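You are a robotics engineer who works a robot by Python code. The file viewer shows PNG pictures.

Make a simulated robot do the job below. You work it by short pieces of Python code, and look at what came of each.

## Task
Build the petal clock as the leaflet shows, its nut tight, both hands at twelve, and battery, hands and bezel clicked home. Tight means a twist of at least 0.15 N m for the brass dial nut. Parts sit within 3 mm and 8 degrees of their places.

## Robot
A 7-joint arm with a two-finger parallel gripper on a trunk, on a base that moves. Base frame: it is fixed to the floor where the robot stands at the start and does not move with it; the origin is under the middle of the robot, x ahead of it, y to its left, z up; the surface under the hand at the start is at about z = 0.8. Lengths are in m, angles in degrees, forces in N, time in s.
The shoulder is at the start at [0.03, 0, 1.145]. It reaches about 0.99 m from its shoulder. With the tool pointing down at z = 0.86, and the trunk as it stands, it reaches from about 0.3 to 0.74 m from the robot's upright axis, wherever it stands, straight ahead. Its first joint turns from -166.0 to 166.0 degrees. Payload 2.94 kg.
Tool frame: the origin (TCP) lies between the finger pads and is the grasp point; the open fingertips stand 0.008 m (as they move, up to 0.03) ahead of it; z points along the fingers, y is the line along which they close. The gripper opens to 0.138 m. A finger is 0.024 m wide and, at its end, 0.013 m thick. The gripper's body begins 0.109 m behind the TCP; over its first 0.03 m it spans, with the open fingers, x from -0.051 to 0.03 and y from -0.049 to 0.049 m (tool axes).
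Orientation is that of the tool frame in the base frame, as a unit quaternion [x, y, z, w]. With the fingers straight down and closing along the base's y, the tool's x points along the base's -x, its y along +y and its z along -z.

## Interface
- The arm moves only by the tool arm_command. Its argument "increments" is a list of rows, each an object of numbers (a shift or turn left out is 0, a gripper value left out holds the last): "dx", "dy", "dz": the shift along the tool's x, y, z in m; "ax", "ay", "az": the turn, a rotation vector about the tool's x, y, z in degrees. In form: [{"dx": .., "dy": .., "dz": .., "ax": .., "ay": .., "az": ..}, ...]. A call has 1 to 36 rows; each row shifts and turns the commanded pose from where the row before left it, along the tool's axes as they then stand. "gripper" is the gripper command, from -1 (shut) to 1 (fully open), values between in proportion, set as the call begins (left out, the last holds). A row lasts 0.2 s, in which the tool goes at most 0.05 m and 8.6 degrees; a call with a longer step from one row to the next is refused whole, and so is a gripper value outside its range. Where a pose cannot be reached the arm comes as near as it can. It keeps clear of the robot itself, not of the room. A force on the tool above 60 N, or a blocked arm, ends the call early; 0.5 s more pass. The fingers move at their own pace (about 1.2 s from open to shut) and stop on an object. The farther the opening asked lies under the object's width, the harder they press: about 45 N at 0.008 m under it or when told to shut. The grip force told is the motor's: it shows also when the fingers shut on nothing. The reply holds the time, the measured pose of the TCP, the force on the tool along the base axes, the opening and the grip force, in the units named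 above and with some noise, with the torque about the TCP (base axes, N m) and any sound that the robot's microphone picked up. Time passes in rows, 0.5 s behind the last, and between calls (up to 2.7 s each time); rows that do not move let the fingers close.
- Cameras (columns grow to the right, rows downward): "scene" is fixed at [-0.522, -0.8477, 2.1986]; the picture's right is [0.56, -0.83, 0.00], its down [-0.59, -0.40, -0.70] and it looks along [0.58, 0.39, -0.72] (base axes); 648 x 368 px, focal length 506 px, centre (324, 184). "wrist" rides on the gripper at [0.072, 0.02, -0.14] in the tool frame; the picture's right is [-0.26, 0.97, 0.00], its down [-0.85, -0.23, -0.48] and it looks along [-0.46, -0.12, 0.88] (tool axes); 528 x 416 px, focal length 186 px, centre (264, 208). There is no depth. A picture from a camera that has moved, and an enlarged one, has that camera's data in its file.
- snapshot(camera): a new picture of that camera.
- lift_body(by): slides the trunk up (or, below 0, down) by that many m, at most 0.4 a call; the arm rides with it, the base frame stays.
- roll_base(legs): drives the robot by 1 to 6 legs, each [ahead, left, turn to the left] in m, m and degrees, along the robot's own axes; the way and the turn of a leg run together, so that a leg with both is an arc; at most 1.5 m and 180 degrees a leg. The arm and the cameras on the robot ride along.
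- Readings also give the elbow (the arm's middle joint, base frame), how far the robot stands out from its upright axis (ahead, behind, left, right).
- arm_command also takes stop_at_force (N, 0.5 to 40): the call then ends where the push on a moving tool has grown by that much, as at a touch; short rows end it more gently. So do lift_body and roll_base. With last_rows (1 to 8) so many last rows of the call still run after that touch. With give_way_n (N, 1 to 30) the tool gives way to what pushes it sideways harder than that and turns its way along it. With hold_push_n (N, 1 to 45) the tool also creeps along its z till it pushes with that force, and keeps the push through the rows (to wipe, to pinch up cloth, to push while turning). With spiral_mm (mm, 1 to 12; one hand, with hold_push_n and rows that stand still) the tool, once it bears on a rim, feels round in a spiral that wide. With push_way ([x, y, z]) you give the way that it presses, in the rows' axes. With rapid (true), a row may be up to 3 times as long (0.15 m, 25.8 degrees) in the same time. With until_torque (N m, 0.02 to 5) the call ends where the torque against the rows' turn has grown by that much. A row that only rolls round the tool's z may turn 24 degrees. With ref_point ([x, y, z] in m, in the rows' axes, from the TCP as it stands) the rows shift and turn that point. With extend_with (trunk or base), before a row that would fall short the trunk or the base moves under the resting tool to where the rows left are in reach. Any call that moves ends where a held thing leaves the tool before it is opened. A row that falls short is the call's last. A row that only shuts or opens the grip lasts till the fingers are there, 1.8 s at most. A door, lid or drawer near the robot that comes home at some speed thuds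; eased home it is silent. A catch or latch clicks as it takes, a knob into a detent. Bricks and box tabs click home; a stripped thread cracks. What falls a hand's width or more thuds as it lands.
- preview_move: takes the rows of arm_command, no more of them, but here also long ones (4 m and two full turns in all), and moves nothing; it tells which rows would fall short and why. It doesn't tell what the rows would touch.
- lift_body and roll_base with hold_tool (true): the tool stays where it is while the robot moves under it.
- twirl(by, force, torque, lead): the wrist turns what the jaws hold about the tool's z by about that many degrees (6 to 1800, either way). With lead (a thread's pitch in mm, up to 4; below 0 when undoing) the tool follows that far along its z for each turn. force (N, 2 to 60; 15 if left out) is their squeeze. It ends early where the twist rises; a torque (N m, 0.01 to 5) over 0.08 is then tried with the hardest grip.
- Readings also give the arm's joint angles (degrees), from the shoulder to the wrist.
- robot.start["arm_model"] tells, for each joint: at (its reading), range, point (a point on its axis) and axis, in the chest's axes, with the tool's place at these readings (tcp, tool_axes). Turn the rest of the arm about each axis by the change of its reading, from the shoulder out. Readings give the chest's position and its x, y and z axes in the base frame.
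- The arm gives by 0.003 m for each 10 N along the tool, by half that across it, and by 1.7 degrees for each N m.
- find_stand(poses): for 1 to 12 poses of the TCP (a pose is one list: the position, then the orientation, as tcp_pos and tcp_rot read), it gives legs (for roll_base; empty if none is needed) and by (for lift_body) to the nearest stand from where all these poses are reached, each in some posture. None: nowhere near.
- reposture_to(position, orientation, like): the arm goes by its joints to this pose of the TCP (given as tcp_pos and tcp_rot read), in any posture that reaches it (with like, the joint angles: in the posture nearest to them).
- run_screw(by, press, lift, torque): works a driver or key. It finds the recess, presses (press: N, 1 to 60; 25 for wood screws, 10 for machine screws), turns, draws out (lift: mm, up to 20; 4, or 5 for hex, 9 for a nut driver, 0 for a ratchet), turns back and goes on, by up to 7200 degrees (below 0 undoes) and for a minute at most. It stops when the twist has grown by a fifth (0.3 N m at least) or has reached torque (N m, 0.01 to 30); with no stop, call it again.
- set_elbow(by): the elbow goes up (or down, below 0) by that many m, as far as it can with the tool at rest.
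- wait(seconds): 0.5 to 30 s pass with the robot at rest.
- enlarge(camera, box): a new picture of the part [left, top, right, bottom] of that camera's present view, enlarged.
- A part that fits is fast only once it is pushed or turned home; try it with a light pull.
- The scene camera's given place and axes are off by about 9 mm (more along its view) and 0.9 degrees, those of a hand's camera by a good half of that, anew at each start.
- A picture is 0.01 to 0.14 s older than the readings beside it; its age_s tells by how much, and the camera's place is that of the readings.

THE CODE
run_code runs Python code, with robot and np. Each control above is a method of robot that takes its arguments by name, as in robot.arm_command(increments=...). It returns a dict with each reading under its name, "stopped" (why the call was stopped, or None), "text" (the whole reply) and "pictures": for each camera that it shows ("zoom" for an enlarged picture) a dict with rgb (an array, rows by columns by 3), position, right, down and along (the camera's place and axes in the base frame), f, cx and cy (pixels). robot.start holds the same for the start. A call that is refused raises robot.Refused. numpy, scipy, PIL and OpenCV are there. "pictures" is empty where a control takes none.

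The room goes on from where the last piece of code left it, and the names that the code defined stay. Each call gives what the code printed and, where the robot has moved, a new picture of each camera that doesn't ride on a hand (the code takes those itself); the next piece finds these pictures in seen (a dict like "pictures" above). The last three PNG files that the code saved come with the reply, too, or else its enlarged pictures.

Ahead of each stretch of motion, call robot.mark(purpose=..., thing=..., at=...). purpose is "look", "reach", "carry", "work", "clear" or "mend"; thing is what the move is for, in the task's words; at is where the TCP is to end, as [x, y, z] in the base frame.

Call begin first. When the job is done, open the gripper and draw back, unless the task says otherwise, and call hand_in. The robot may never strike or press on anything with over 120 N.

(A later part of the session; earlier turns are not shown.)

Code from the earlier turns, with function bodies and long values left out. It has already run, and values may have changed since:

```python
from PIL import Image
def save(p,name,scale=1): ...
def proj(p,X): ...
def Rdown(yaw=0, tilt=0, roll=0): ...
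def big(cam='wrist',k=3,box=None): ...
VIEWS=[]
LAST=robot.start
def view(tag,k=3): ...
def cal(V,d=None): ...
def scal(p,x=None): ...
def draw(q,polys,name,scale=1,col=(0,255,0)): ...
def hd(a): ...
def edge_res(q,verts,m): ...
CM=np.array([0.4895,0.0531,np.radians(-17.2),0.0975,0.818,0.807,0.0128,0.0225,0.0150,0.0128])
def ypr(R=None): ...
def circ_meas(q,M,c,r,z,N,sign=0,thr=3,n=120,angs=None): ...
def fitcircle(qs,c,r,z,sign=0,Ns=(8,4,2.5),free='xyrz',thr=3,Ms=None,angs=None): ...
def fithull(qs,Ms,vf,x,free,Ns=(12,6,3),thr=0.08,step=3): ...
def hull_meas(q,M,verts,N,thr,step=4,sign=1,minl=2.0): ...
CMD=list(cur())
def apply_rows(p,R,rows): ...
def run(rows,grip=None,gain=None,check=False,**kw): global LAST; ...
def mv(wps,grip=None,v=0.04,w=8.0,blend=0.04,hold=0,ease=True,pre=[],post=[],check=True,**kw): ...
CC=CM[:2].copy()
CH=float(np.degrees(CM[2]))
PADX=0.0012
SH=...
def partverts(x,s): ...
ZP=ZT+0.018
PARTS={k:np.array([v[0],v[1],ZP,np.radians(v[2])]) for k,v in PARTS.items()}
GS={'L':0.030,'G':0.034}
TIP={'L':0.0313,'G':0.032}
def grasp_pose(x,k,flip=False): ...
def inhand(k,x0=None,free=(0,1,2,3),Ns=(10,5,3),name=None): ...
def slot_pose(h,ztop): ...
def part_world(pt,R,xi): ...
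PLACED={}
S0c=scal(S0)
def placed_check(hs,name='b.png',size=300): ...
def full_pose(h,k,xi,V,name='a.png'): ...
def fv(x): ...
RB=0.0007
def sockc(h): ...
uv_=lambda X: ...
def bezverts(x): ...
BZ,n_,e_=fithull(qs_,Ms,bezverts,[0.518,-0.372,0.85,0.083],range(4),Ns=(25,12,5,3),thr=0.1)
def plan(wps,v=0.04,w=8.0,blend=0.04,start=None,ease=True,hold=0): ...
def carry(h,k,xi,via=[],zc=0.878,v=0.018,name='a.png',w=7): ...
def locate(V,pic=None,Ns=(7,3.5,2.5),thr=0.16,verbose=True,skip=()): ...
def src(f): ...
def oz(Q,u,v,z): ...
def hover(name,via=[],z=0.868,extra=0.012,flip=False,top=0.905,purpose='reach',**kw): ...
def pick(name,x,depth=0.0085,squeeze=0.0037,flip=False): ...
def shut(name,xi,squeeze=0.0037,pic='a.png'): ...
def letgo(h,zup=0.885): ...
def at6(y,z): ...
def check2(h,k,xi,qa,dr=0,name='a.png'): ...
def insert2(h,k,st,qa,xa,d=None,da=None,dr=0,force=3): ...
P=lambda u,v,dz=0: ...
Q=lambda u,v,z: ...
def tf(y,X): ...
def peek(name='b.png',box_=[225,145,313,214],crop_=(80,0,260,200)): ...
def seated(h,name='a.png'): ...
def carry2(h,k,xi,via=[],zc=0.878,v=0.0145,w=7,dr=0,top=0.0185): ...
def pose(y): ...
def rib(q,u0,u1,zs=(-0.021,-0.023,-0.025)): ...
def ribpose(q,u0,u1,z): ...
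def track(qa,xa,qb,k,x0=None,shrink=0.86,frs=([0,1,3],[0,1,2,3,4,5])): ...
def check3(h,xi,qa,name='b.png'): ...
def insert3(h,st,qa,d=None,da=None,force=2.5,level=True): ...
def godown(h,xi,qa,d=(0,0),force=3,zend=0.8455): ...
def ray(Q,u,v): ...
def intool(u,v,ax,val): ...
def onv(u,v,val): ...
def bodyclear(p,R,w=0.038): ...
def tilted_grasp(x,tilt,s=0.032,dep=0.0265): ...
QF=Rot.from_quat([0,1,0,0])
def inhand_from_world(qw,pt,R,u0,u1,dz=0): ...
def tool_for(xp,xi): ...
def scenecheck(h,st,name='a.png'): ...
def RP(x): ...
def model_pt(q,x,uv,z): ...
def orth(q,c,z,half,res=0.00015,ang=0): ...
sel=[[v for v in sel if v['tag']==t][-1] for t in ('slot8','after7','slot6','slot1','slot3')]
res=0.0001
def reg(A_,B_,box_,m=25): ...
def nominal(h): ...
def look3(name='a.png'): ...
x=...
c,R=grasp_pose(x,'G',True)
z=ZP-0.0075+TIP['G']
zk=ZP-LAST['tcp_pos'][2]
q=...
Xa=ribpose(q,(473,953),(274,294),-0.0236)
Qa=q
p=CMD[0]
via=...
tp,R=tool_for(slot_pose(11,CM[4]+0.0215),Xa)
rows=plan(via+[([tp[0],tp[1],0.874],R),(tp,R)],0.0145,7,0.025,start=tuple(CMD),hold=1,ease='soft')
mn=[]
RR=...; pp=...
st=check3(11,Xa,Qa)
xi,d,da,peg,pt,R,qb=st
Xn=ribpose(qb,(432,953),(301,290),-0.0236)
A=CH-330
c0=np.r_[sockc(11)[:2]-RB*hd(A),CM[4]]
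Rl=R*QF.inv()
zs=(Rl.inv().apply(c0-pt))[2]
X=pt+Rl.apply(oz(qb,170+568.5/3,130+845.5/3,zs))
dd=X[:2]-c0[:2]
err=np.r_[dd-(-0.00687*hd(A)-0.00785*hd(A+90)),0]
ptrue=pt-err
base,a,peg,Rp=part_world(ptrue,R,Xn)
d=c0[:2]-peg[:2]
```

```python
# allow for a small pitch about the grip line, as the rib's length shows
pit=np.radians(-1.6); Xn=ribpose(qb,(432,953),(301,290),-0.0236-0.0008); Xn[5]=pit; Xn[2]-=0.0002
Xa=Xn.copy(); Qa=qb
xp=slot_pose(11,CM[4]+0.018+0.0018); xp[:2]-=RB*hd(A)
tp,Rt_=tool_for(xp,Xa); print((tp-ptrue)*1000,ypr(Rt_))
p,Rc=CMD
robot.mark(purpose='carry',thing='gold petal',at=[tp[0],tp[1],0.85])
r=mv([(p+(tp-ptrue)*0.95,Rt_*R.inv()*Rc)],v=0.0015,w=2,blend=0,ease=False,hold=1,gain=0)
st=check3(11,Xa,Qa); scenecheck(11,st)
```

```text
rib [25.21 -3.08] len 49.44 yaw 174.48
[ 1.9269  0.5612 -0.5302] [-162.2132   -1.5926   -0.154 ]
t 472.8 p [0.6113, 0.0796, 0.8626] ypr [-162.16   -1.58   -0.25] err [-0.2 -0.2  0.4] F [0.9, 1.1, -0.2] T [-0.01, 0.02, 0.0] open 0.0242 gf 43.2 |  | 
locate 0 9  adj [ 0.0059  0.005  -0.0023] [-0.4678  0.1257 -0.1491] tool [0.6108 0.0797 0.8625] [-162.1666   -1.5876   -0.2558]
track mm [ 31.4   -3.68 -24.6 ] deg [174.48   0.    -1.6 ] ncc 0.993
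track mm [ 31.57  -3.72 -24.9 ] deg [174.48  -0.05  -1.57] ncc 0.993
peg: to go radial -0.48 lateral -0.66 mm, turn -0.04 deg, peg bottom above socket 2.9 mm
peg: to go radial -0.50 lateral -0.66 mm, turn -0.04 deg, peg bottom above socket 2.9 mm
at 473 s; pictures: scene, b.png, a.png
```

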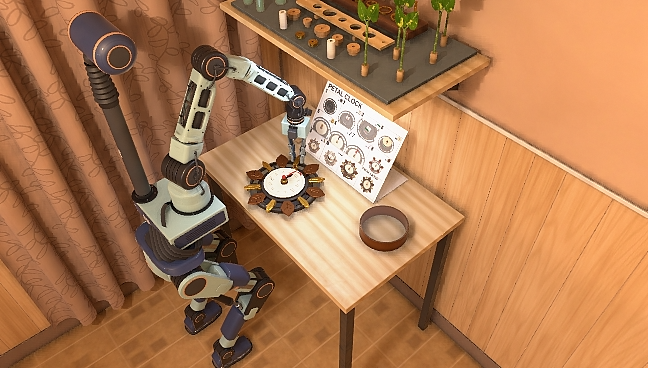

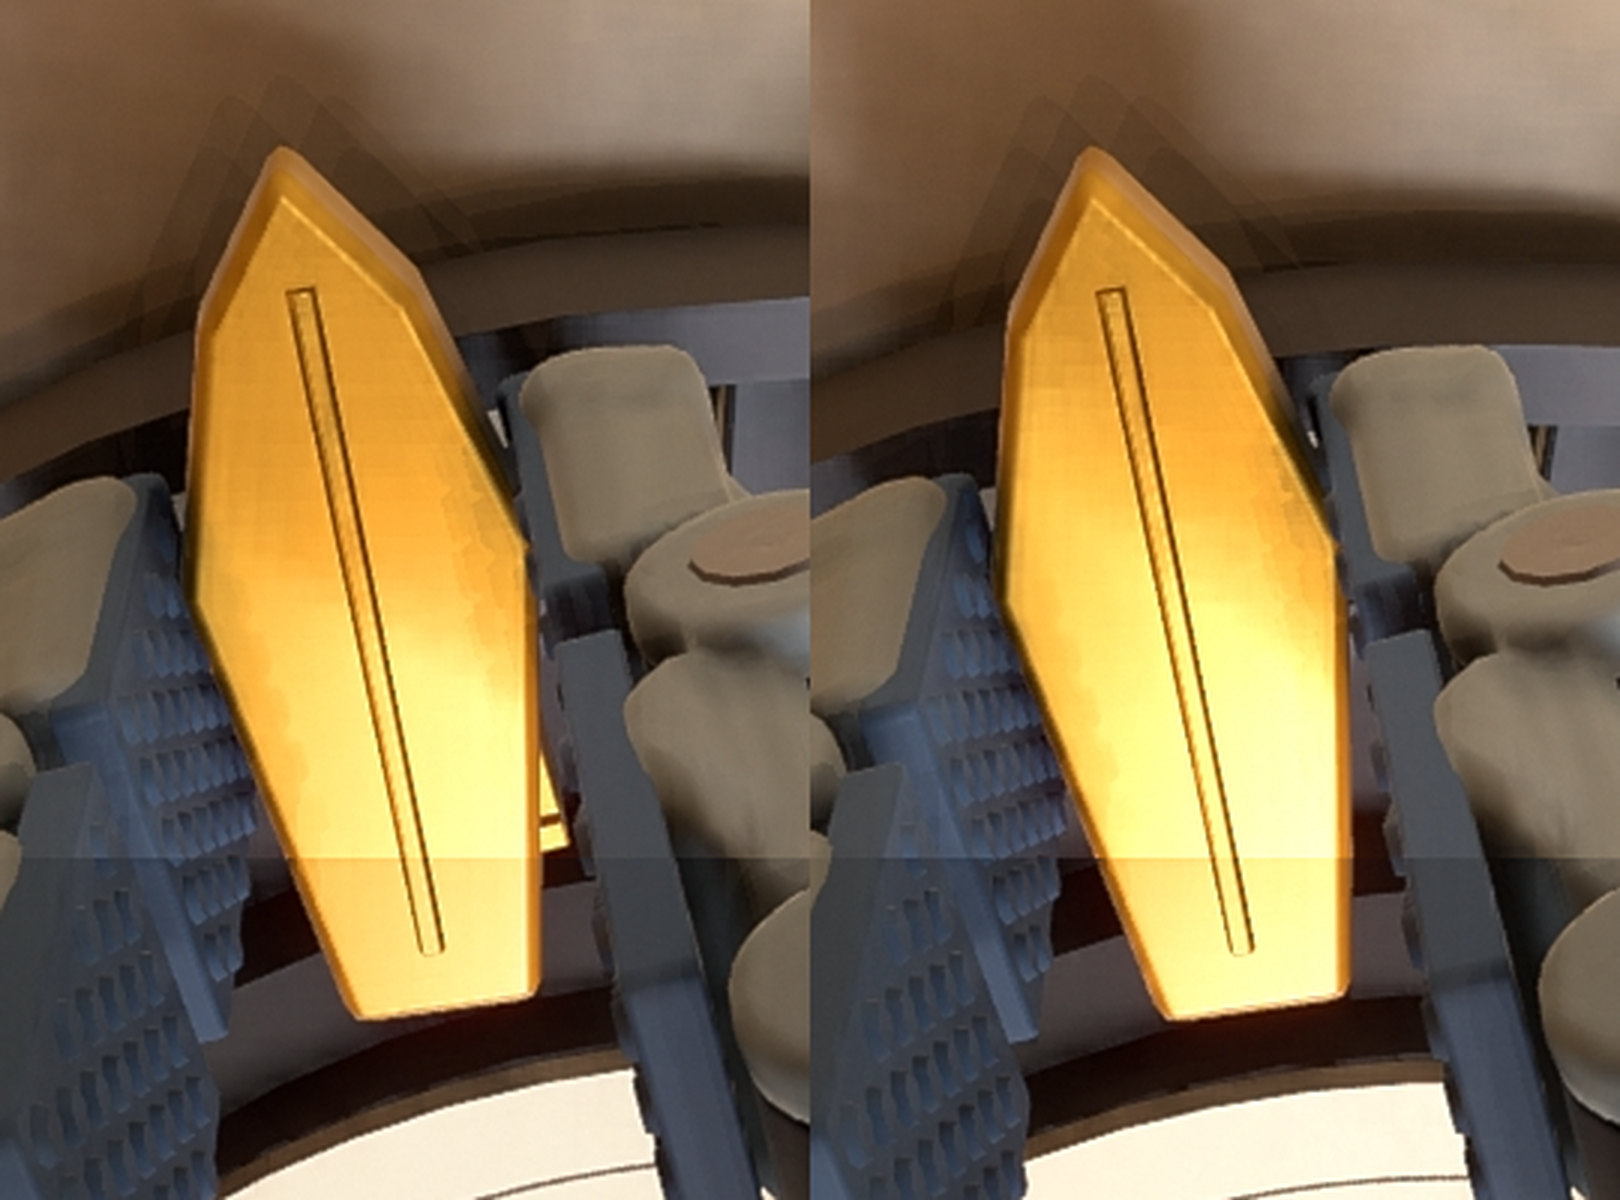

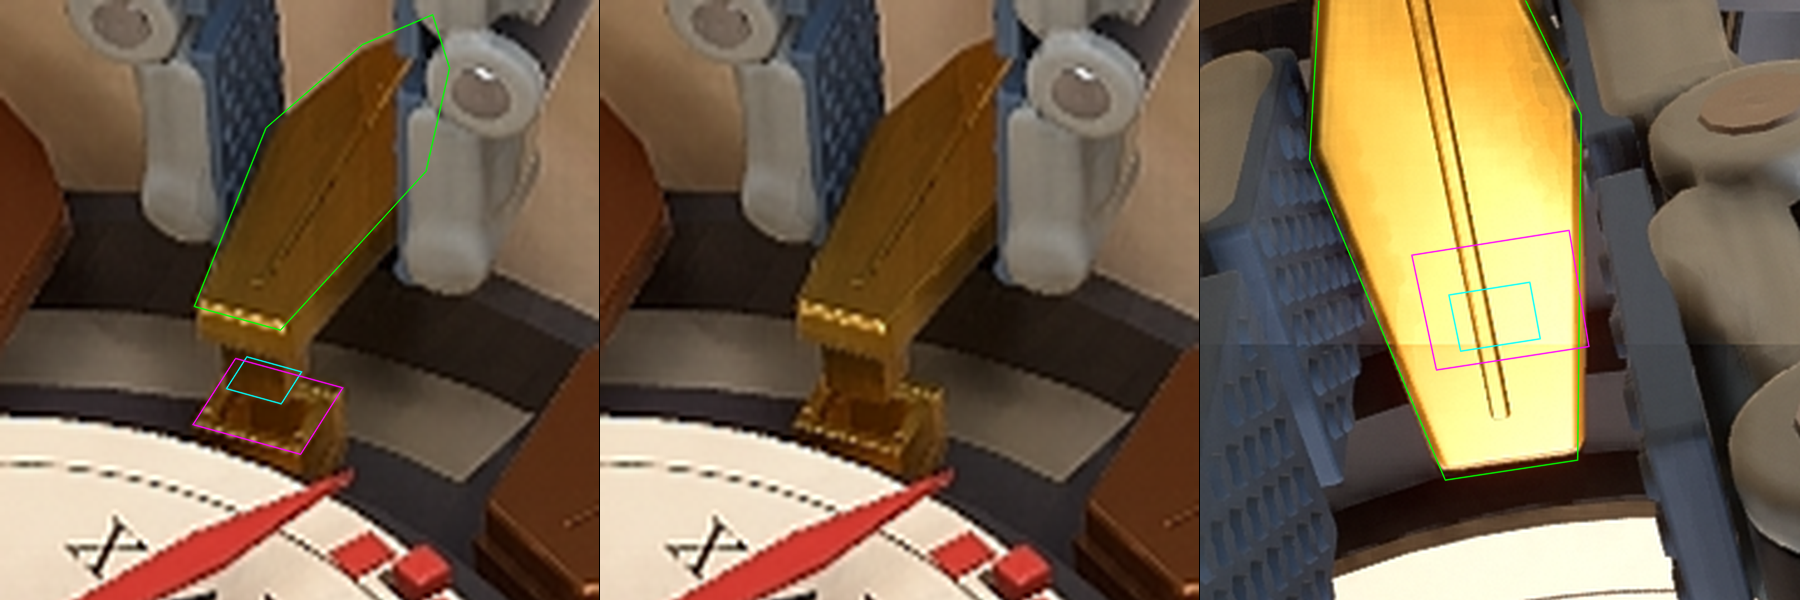

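```python
Vp=dict(VIEWS[-2]); Vp['adj']=Vp['adj']-np.r_[0,0,0,err]; Vn=VIEWS[-1]; c=CC+0.052*hd(CH+40)
A_=orth(cal(Vp),c,0.8285,0.03,res,A); B_=orth(cal(Vn),c,0.8285,0.03,res,A); C__=orth(cal(sel[1]),c,0.8285,0.03,res,A)
Image.fromarray(np.hstack([A_,B_,C__])).save('a.png')
print('prev minus now (right, outward)',reg(A_,B_,(300,200,480,350)),reg(A_,B_,(300,60,480,160)),'after7 minus now',reg(C__,B_,(300,200,480,350)))
```

```text
prev minus now (right, outward) (np.float64(-0.1), np.float64(-0.30000000000000004), 0.78) (np.float64(-0.9000000000000001), np.float64(-0.2), 0.95) after7 minus now (np.float64(0.2), np.float64(0.6000000000000001), 0.99)
at 473 s; pictures: a.png
```

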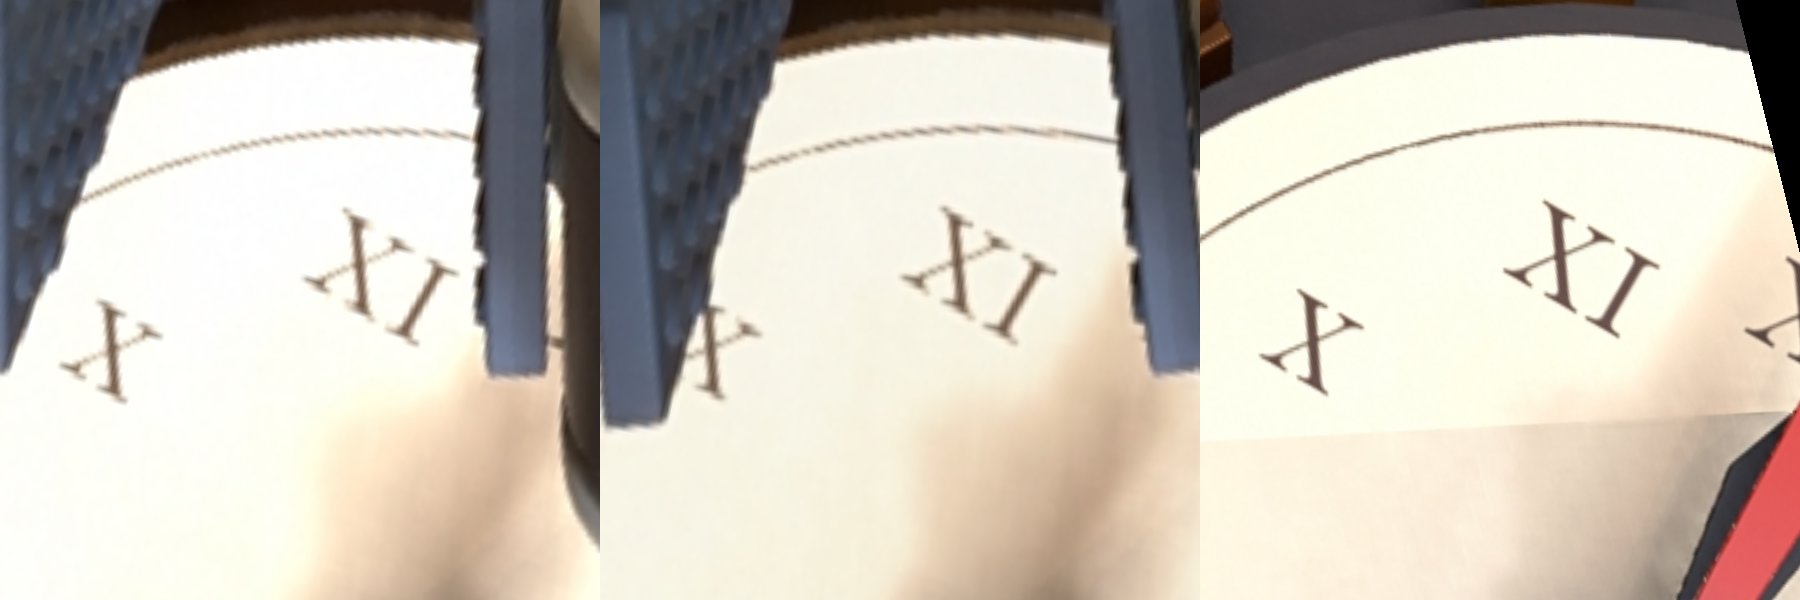

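```python
st=insert3(11,st,Qa,d=(-0.35,-0.3),da=0,force=3); scenecheck(11,st)
```

```text
t 475.5 p [0.6101, 0.0784, 0.8503] ypr [-162.16   -1.58   -0.25] err [-1.2 -1.1  0. ] F [0.4, 0.6, 1.0] T [0.03, -0.01, 0.0] open 0.0242 gf 44.0 | stopped in row 11: the force on the tool changed by as much  | 
force radial 0.5 lateral 0.5
locate 0 8  adj [ 0.0209 -0.0037 -0.0073] [-0.083   0.714  -0.7164] tool [0.61   0.0791 0.8496] [-162.1713   -1.5747   -0.2674]
track mm [ 31.4  -3.7 -24.6] deg [174.44   0.    -1.6 ] ncc 0.992
track mm [ 31.4  -3.7 -24.6] deg [174.44  -0.    -1.6 ] ncc 0.992
peg: to go radial 0.44 lateral -0.26 mm, turn 0.00 deg, peg bottom above socket -10.0 mm
peg: to go radial 0.42 lateral -0.25 mm, turn -0.04 deg, peg bottom above socket -10.0 mm
at 476 s; pictures: scene, b.png, a.png
```

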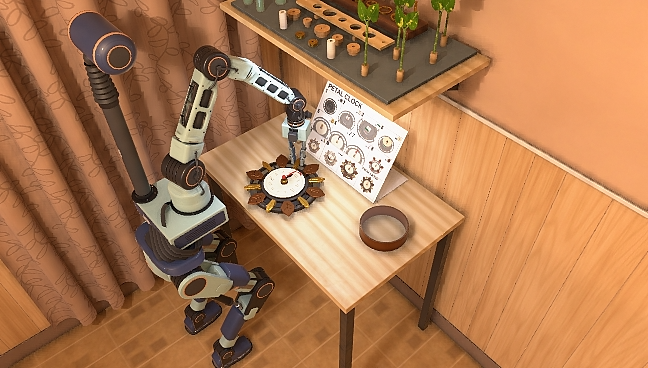

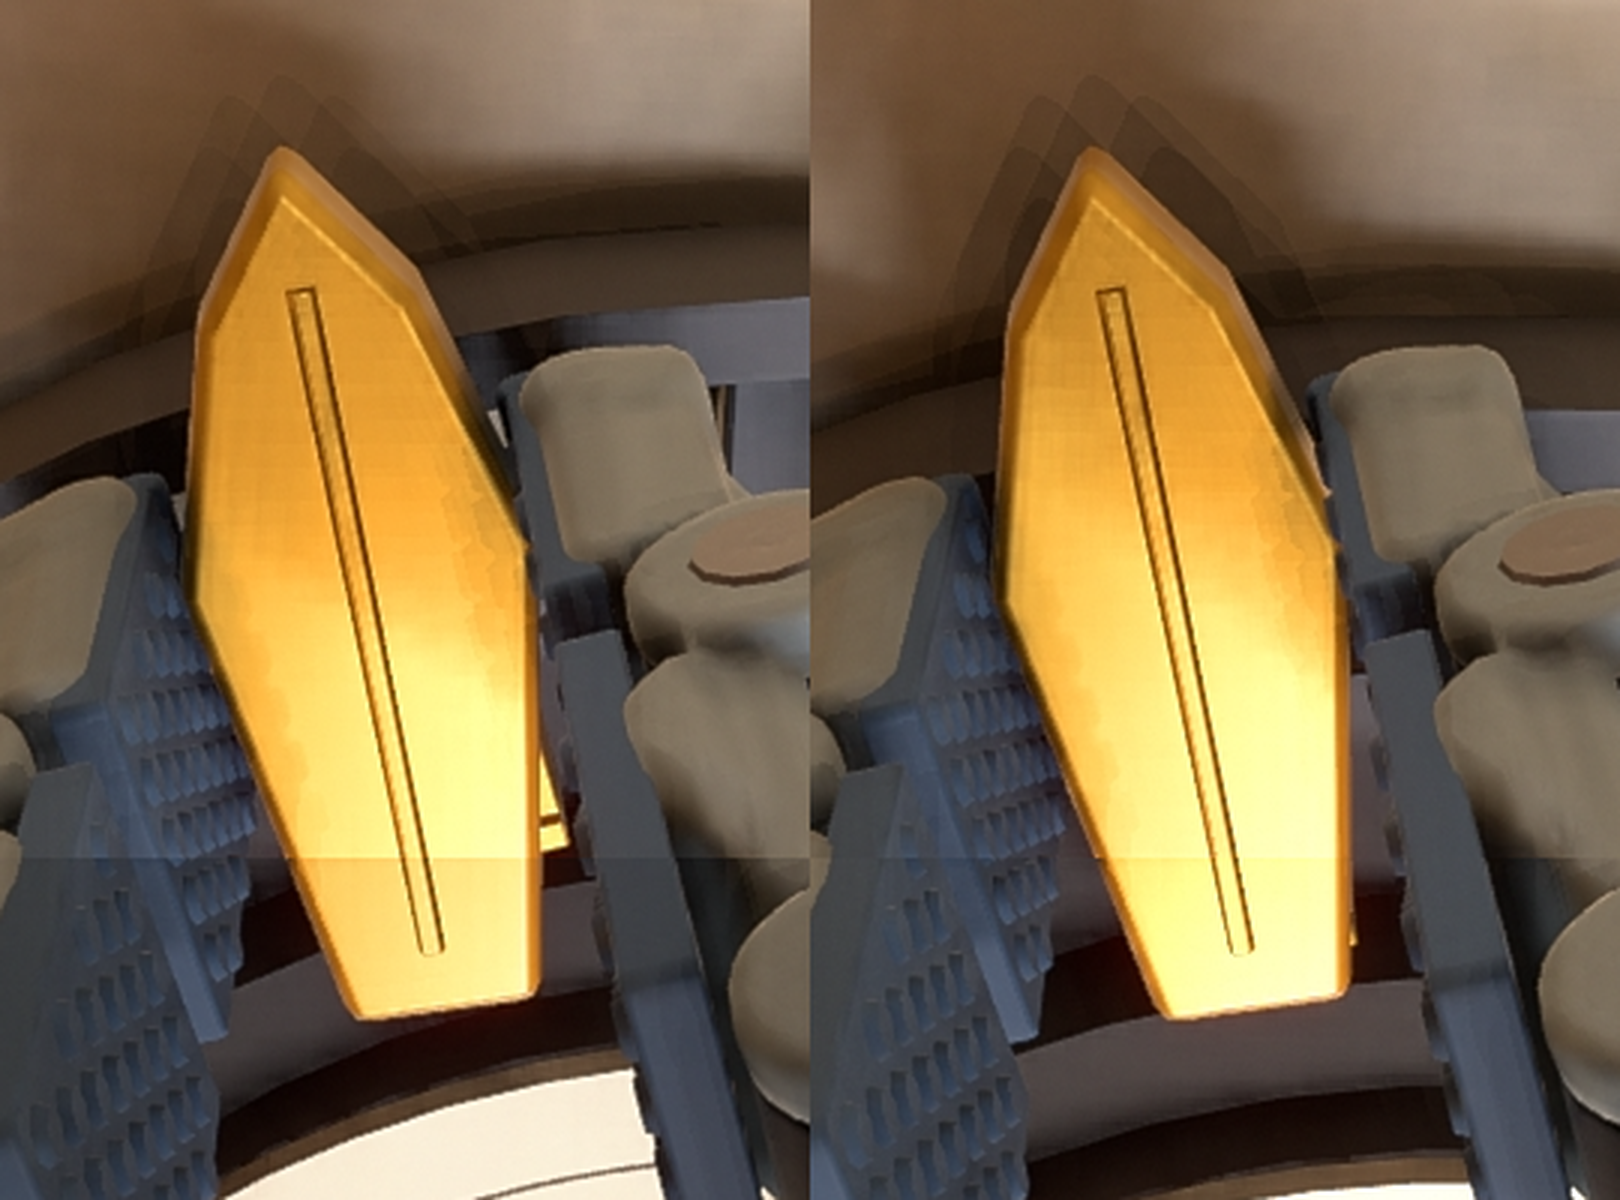

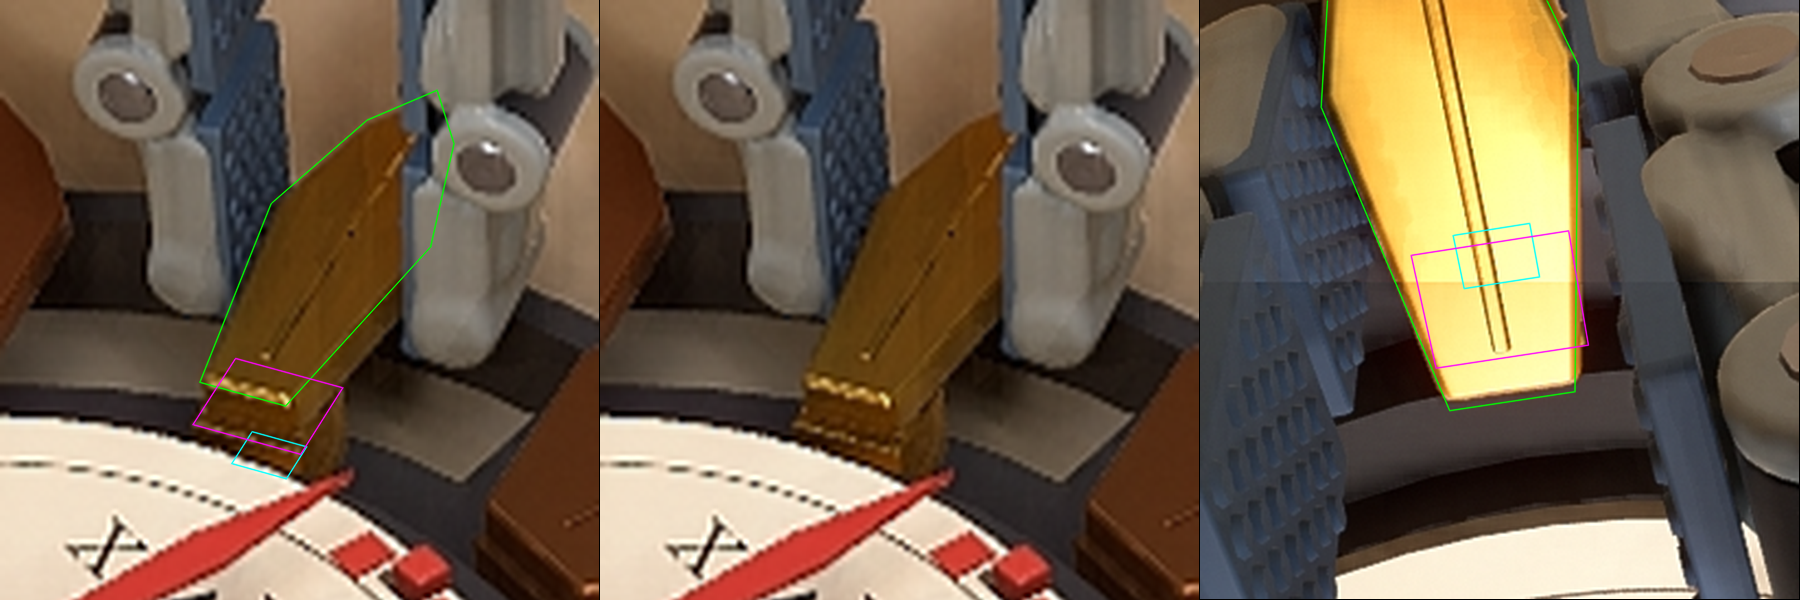

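```python
s1=scal(big('scene',6,[312,145,372,195])); s2=scal(big('scene',6,[354,200,414,255]))
im=Image.new('RGB',(1500,700)); im.paste(Image.fromarray(s1['rgb']).resize((780,650),Image.LANCZOS),(0,0)); im.paste(Image.fromarray(s2['rgb']).resize((720,660),Image.LANCZOS),(780,0)); im.save('a.png')
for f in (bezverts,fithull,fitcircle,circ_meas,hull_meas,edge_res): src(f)
beta=105; Rb=Rdown(beta+90); Pb=BZ[:2]+0.0825*hd(beta)-Rb.apply([PADX,0,0])[:2]
p0=CMD[0]+[0,0,0.018]
wpsb=[([p0[0]-0.002,p0[1]-0.003,0.897],None),([0.55,-0.09,0.905],Rdown(-163)),([*Pb,0.903],Rb),([*Pb,0.886],Rb)]
rows=plan(wpsb,0.04,8,0.03,start=(p0,CMD[1])); pp,RR=p0,CMD[1]; mn=[]
for rw in rows:
    pp,RR=apply_rows(pp,RR,[rw]); mn.append(min(bodyclear(pp,RR).values()))
print(Pb,mn); print(robot.preview_move(increments=[dict(dz=-0.018)]+rows+[dict(dz=0.035)])['text'])
```

```text
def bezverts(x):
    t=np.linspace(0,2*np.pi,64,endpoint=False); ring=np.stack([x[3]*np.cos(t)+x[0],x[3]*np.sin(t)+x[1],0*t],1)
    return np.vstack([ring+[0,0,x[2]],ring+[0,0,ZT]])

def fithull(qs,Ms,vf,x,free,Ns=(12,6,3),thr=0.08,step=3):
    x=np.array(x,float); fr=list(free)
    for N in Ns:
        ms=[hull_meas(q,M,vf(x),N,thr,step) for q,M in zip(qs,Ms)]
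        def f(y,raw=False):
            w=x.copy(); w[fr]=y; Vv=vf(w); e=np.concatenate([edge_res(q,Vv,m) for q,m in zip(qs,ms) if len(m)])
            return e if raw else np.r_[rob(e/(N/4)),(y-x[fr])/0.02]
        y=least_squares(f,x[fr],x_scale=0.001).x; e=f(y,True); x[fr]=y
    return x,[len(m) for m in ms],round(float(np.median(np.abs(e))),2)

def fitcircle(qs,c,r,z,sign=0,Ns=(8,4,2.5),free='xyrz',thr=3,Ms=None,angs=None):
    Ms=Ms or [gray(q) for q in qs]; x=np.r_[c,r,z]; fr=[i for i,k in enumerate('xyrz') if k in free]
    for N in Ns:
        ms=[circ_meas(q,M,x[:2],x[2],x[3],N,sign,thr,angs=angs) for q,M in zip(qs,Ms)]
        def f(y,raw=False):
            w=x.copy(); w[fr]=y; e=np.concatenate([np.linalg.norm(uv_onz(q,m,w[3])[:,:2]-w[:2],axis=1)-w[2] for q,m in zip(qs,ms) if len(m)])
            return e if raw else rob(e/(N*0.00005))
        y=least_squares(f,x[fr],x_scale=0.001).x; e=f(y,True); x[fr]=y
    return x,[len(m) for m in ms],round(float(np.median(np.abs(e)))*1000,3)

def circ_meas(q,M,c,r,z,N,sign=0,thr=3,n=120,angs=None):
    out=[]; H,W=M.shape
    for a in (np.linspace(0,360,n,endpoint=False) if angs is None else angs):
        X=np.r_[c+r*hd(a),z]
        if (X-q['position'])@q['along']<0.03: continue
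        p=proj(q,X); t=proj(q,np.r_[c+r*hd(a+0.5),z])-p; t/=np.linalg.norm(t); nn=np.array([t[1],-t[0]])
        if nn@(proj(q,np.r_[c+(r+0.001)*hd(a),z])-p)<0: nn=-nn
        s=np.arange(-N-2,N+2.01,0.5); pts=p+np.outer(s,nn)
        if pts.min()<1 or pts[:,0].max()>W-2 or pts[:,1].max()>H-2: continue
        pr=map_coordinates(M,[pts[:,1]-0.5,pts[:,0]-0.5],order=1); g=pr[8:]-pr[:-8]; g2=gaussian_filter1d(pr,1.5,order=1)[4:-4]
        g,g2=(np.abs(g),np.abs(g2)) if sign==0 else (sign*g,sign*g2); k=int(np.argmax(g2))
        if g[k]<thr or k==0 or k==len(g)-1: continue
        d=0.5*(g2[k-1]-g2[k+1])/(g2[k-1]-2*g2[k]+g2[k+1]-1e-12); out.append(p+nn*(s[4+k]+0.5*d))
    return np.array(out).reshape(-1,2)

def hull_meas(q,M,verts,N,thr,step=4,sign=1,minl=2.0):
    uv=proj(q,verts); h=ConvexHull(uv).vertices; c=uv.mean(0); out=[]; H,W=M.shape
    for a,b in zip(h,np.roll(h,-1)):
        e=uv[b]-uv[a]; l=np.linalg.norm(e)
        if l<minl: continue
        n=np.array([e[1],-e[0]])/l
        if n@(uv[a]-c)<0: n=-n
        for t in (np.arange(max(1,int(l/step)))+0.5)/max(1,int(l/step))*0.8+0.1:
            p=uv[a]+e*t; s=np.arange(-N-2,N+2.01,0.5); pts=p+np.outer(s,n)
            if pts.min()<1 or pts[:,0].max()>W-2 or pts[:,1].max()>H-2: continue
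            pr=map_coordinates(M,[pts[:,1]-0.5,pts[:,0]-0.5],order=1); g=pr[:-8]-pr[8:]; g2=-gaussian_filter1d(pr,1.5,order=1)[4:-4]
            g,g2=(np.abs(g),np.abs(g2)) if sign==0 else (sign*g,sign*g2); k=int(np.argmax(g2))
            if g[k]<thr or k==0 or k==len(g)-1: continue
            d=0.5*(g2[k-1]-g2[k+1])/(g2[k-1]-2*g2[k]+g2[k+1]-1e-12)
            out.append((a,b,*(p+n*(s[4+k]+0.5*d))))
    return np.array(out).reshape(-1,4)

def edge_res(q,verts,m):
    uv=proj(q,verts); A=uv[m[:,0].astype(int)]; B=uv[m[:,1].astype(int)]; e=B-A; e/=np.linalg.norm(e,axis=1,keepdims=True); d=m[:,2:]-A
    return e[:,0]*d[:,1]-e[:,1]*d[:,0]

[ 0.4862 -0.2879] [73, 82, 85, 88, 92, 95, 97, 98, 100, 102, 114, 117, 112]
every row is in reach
at 476 s; pictures: scene, a.png
```

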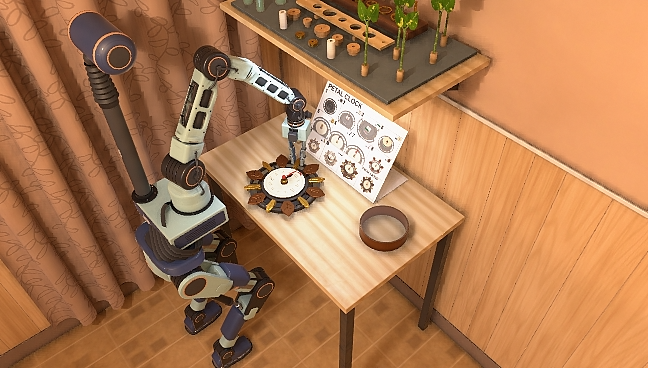

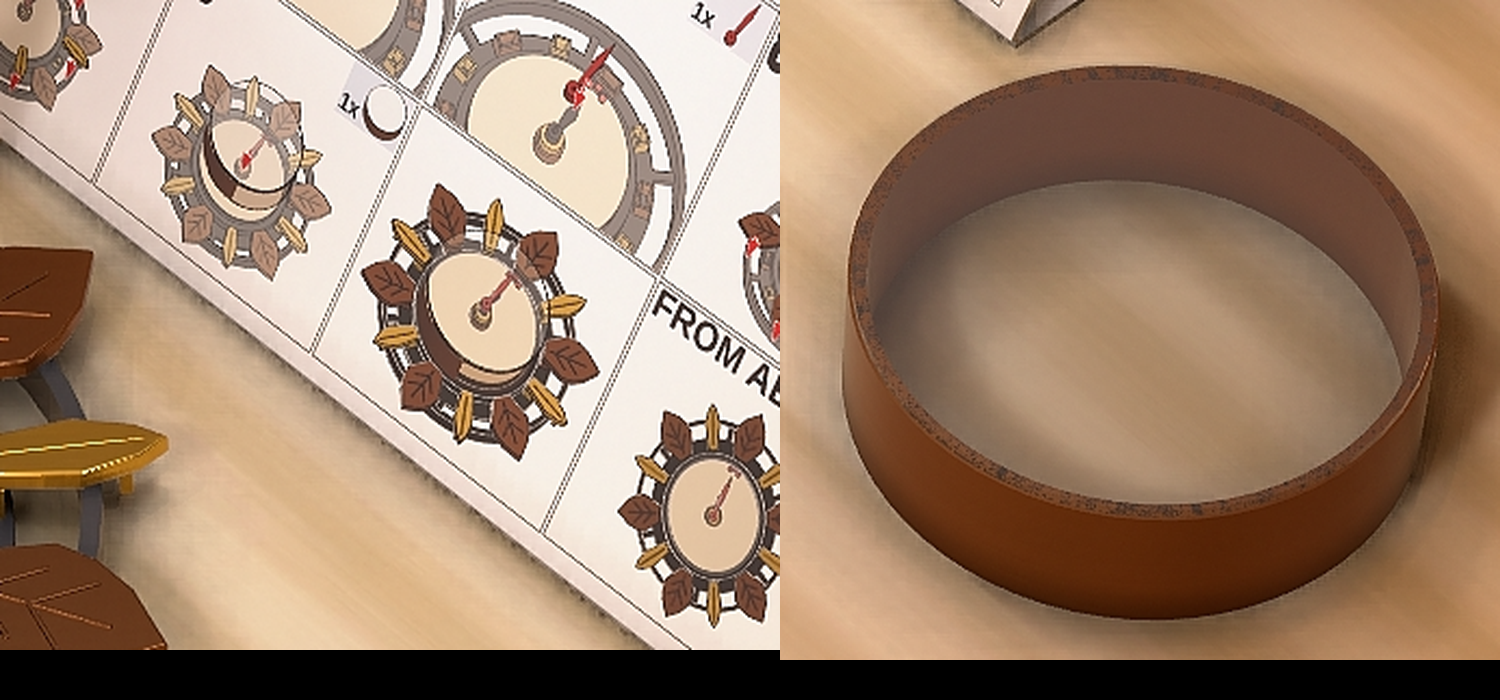

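```python
letgo(11)
robot.mark(purpose='reach',thing='bezel',at=[*Pb,0.851])
r=mv(wpsb,grip=0.026,blend=0.03)
V=view('over bezel',3); qv=cal(V); save(V,'a.png',0.8)
o=fitcircle([qv],BZ[:2],0.0852,0.8441,free='xy',Ns=(10,5,3)); print(o)
sb=scal(big('scene',6,[232,140,340,225]))
draw(sb,[partverts(nominal(h),SH['L' if h%2==0 else 'G'])[:9] for h in PLACED],'c.png',2)
```

```text
t 476.8 p [0.6107, 0.0796, 0.8673] ypr [-162.16   -1.68   -0.38] err [-0.6  0.1 -1. ] F [1.2, 0.7, 0.4] T [-0.02, 0.01, 0.0] open 0.0331 gf 0.1 |  | 
t 479.9 p [0.4865, -0.2872, 0.8852] ypr [-165.18   -0.1    -0.13] err [ 0.3  0.7 -0.8] F [0.3, 0.1, 0.6] T [0.04, 0.01, 0.03] open 0.0253 gf 0.0 |  | 
(array([ 0.5099, -0.3668,  0.0852,  0.8441]), [79], 0.228)
at 480 s; pictures: scene, a.png, c.png
```

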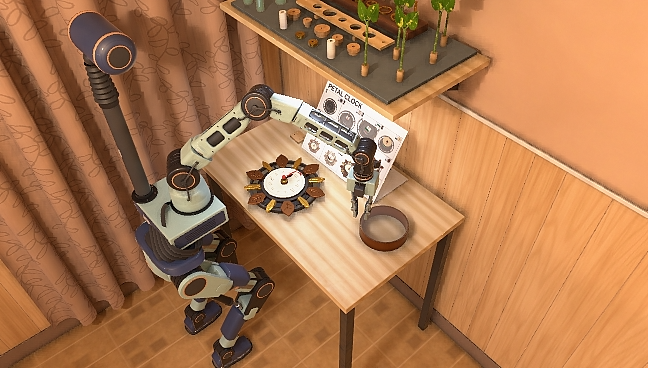

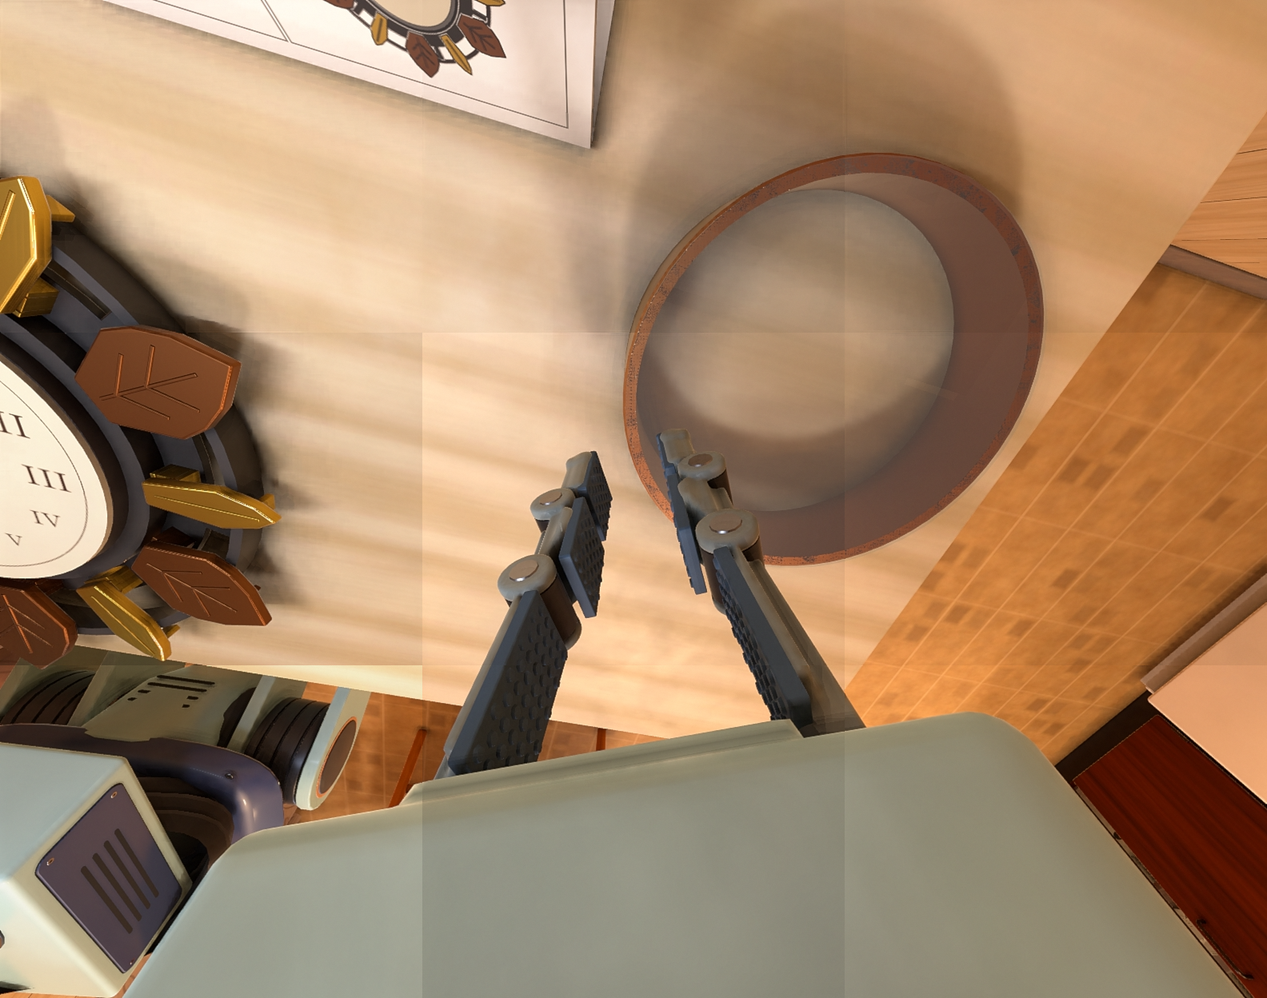

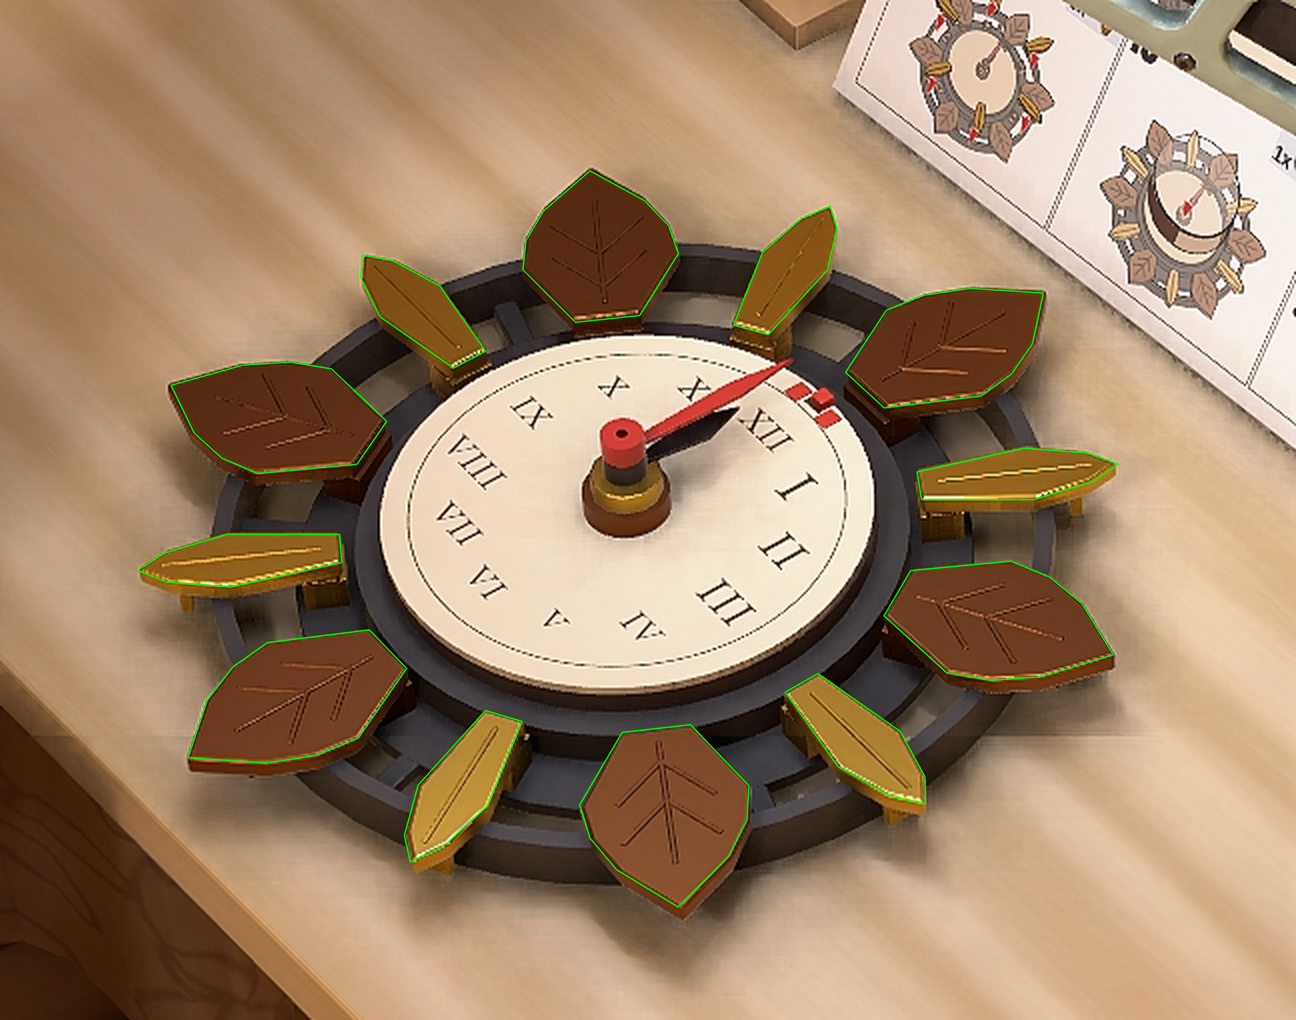

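```python
Pb=o[0][:2]+0.0826*hd(beta)-Rb.apply([PADX,0,0])[:2]
r=mv([([*Pb,0.879],Rb),([*Pb,0.870],Rb)],v=0.002,blend=0,ease=False,stop_at_force=3)
u=proj(S0c,[*Pb,0.85]); save(scal(big('scene',6,[u[0]-20,u[1]-20,u[0]+40,u[1]+30])),'a.png',2.4)
```

```text
t 481.4 p [0.4856, -0.2879, 0.8778] ypr [-165.07   -0.11   -0.01] err [-1.8 -0.5  0. ] F [0.7, -0.2, 0.2] T [0.02, -0.03, 0.01] open 0.0253 gf 0.0 | stopped in row 5: the force on the tool changed by as much a |
at 481 s; pictures: scene, a.png
```

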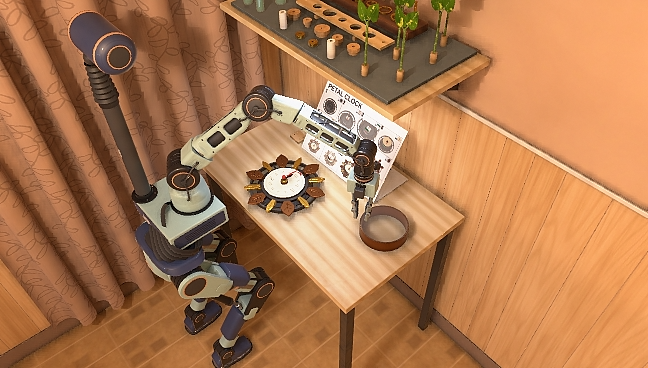

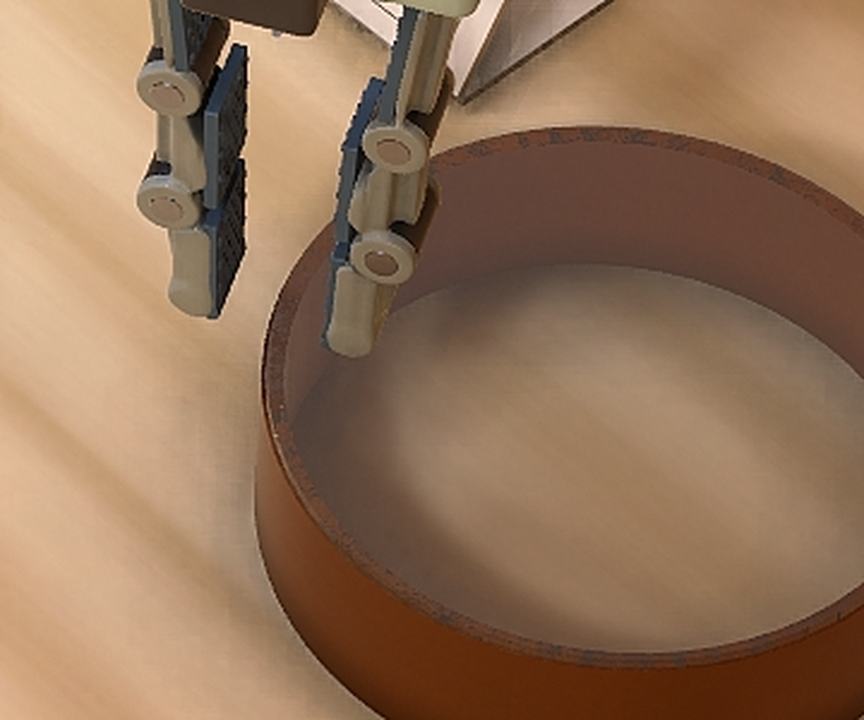

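```python
r=run([dict(dz=0.0007),dict(dz=0.0008),dict(dz=0.0),dict(dz=0.0),dict(dz=0.0)],gain=0)
Image.new('RGB',(8,8)).save('a.png')
```

```text
t 482.5 p [0.4857, -0.2878, 0.8777] ypr [-165.07   -0.14    0.21] err [-1.2 -0.3  1.4] F [-1.9, -0.2, 4.8] T [-0.05, 0.0, -0.01] open 0.0253 gf 0.0 |  | mean force: [-1.41, 0.37, 4.09]
at 483 s; pictures: scene, a.png
```

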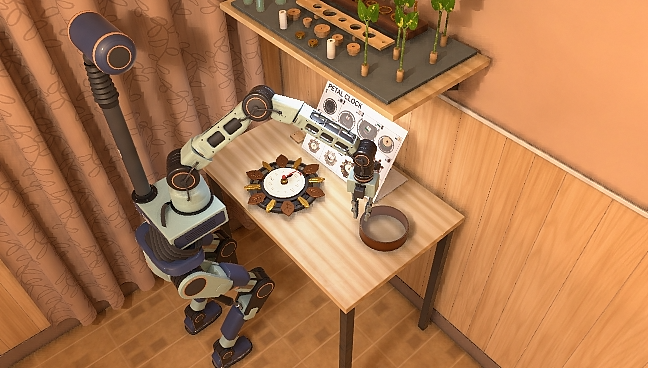

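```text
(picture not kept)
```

```python
print(robot.start['arm_model'].keys() if hasattr(robot.start['arm_model'],'keys') else type(robot.start['arm_model']))
B0=o[0][:2].copy(); beta=120; Rc_=Rdown(beta-180)
off=np.sqrt(0.0852**2-0.069**2); print(off)
def chord(Bc,beta,gap):
    R=Rdown(beta-180); return Bc+(off+0.012+gap)*hd(beta)-R.apply([PADX,0,0])[:2],R
Pc,Rc_=chord(B0,beta,0.008); print(Pc)
p=CMD[0]
rows=[dict(dz=-0.005)]+plan([([p[0],p[1],0.888],Rdown(-155)),([*Pc,0.885],Rdown(-85)),([*Pc,0.866],Rc_)],0.02,8,0.01,start=apply_rows(*CMD,[dict(dz=-0.005)]))
print(len(rows),robot.preview_move(increments=rows+[dict(dz=0.048)])['text'])
pp,RR=CMD; mn=[]
for rw in rows:
    pp,RR=apply_rows(pp,RR,[rw]); mn.append(min(bodyclear(pp,RR,0.15).values()))
print(mn)
```

```text
dict_keys(['at', 'range', 'point', 'axis', 'slides', 'tcp', 'tool_axes'])
0.04998039615689335
[ 0.4755 -0.3073]
16 every row is in reach
[109, 109, 112, 109, 101, 91, 80, 71, 62, 56, 53, 54, 53, 50, 50, 51]
at 483 s; pictures: scene
```

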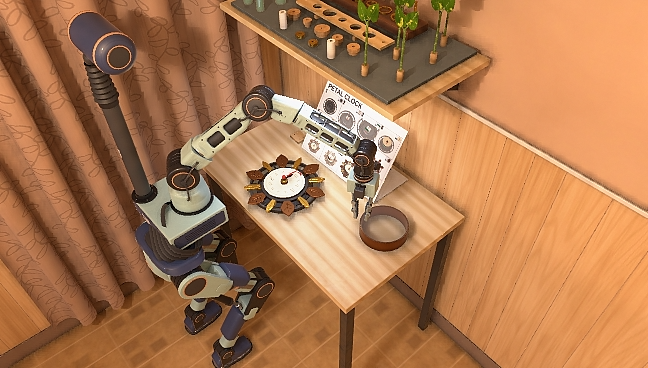

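```python
robot.mark(purpose='reach',thing='bezel',at=[*Pc,0.818])
r=run([dict(dz=-0.006)],gain=0)
p=CMD[0]
r=mv([([p[0],p[1],0.888],Rdown(-155)),([*Pc,0.885],Rdown(-85)),([*Pc,0.864],Rc_)],v=0.02,w=8,blend=0.01,grip=0.138,hold=1)
V=view('chord',3); qv=cal(V); save(V,'a.png',0.8)
u=proj(S0c,[*Pc,0.86]); sb=scal(big('scene',6,[u[0]-35,u[1]-35,u[0]+50,u[1]+40])); save(sb,'b.png',2)
for z in (0.8441,0.8467): print(fitcircle([qv],B0,0.0852,z,free='xyr',Ns=(10,5,3)))
```

```text
t 483.1 p [0.4875, -0.2882, 0.8828] ypr [-165.07    0.      0.  ] err [ 0.6 -0.7  0.5] F [-0.5, 0.6, -1.3] T [0.02, -0.03, -0.02] open 0.0253 gf 0.1 |  | 
t 486.5 p [0.4753, -0.308, 0.864] ypr [-59.84  -0.06  -0.1 ] err [-0.2 -0.7  0. ] F [-0.5, -0.4, 0.0] T [0.0, 0.0, -0.01] open 0.1381 gf 0.1 |  | 
(array([ 0.5089, -0.3683,  0.0844,  0.8441]), [120], 0.105)
(array([ 0.508 , -0.3661,  0.083 ,  0.8467]), [120], 0.104)
at 487 s; pictures: scene, a.png, b.png
```

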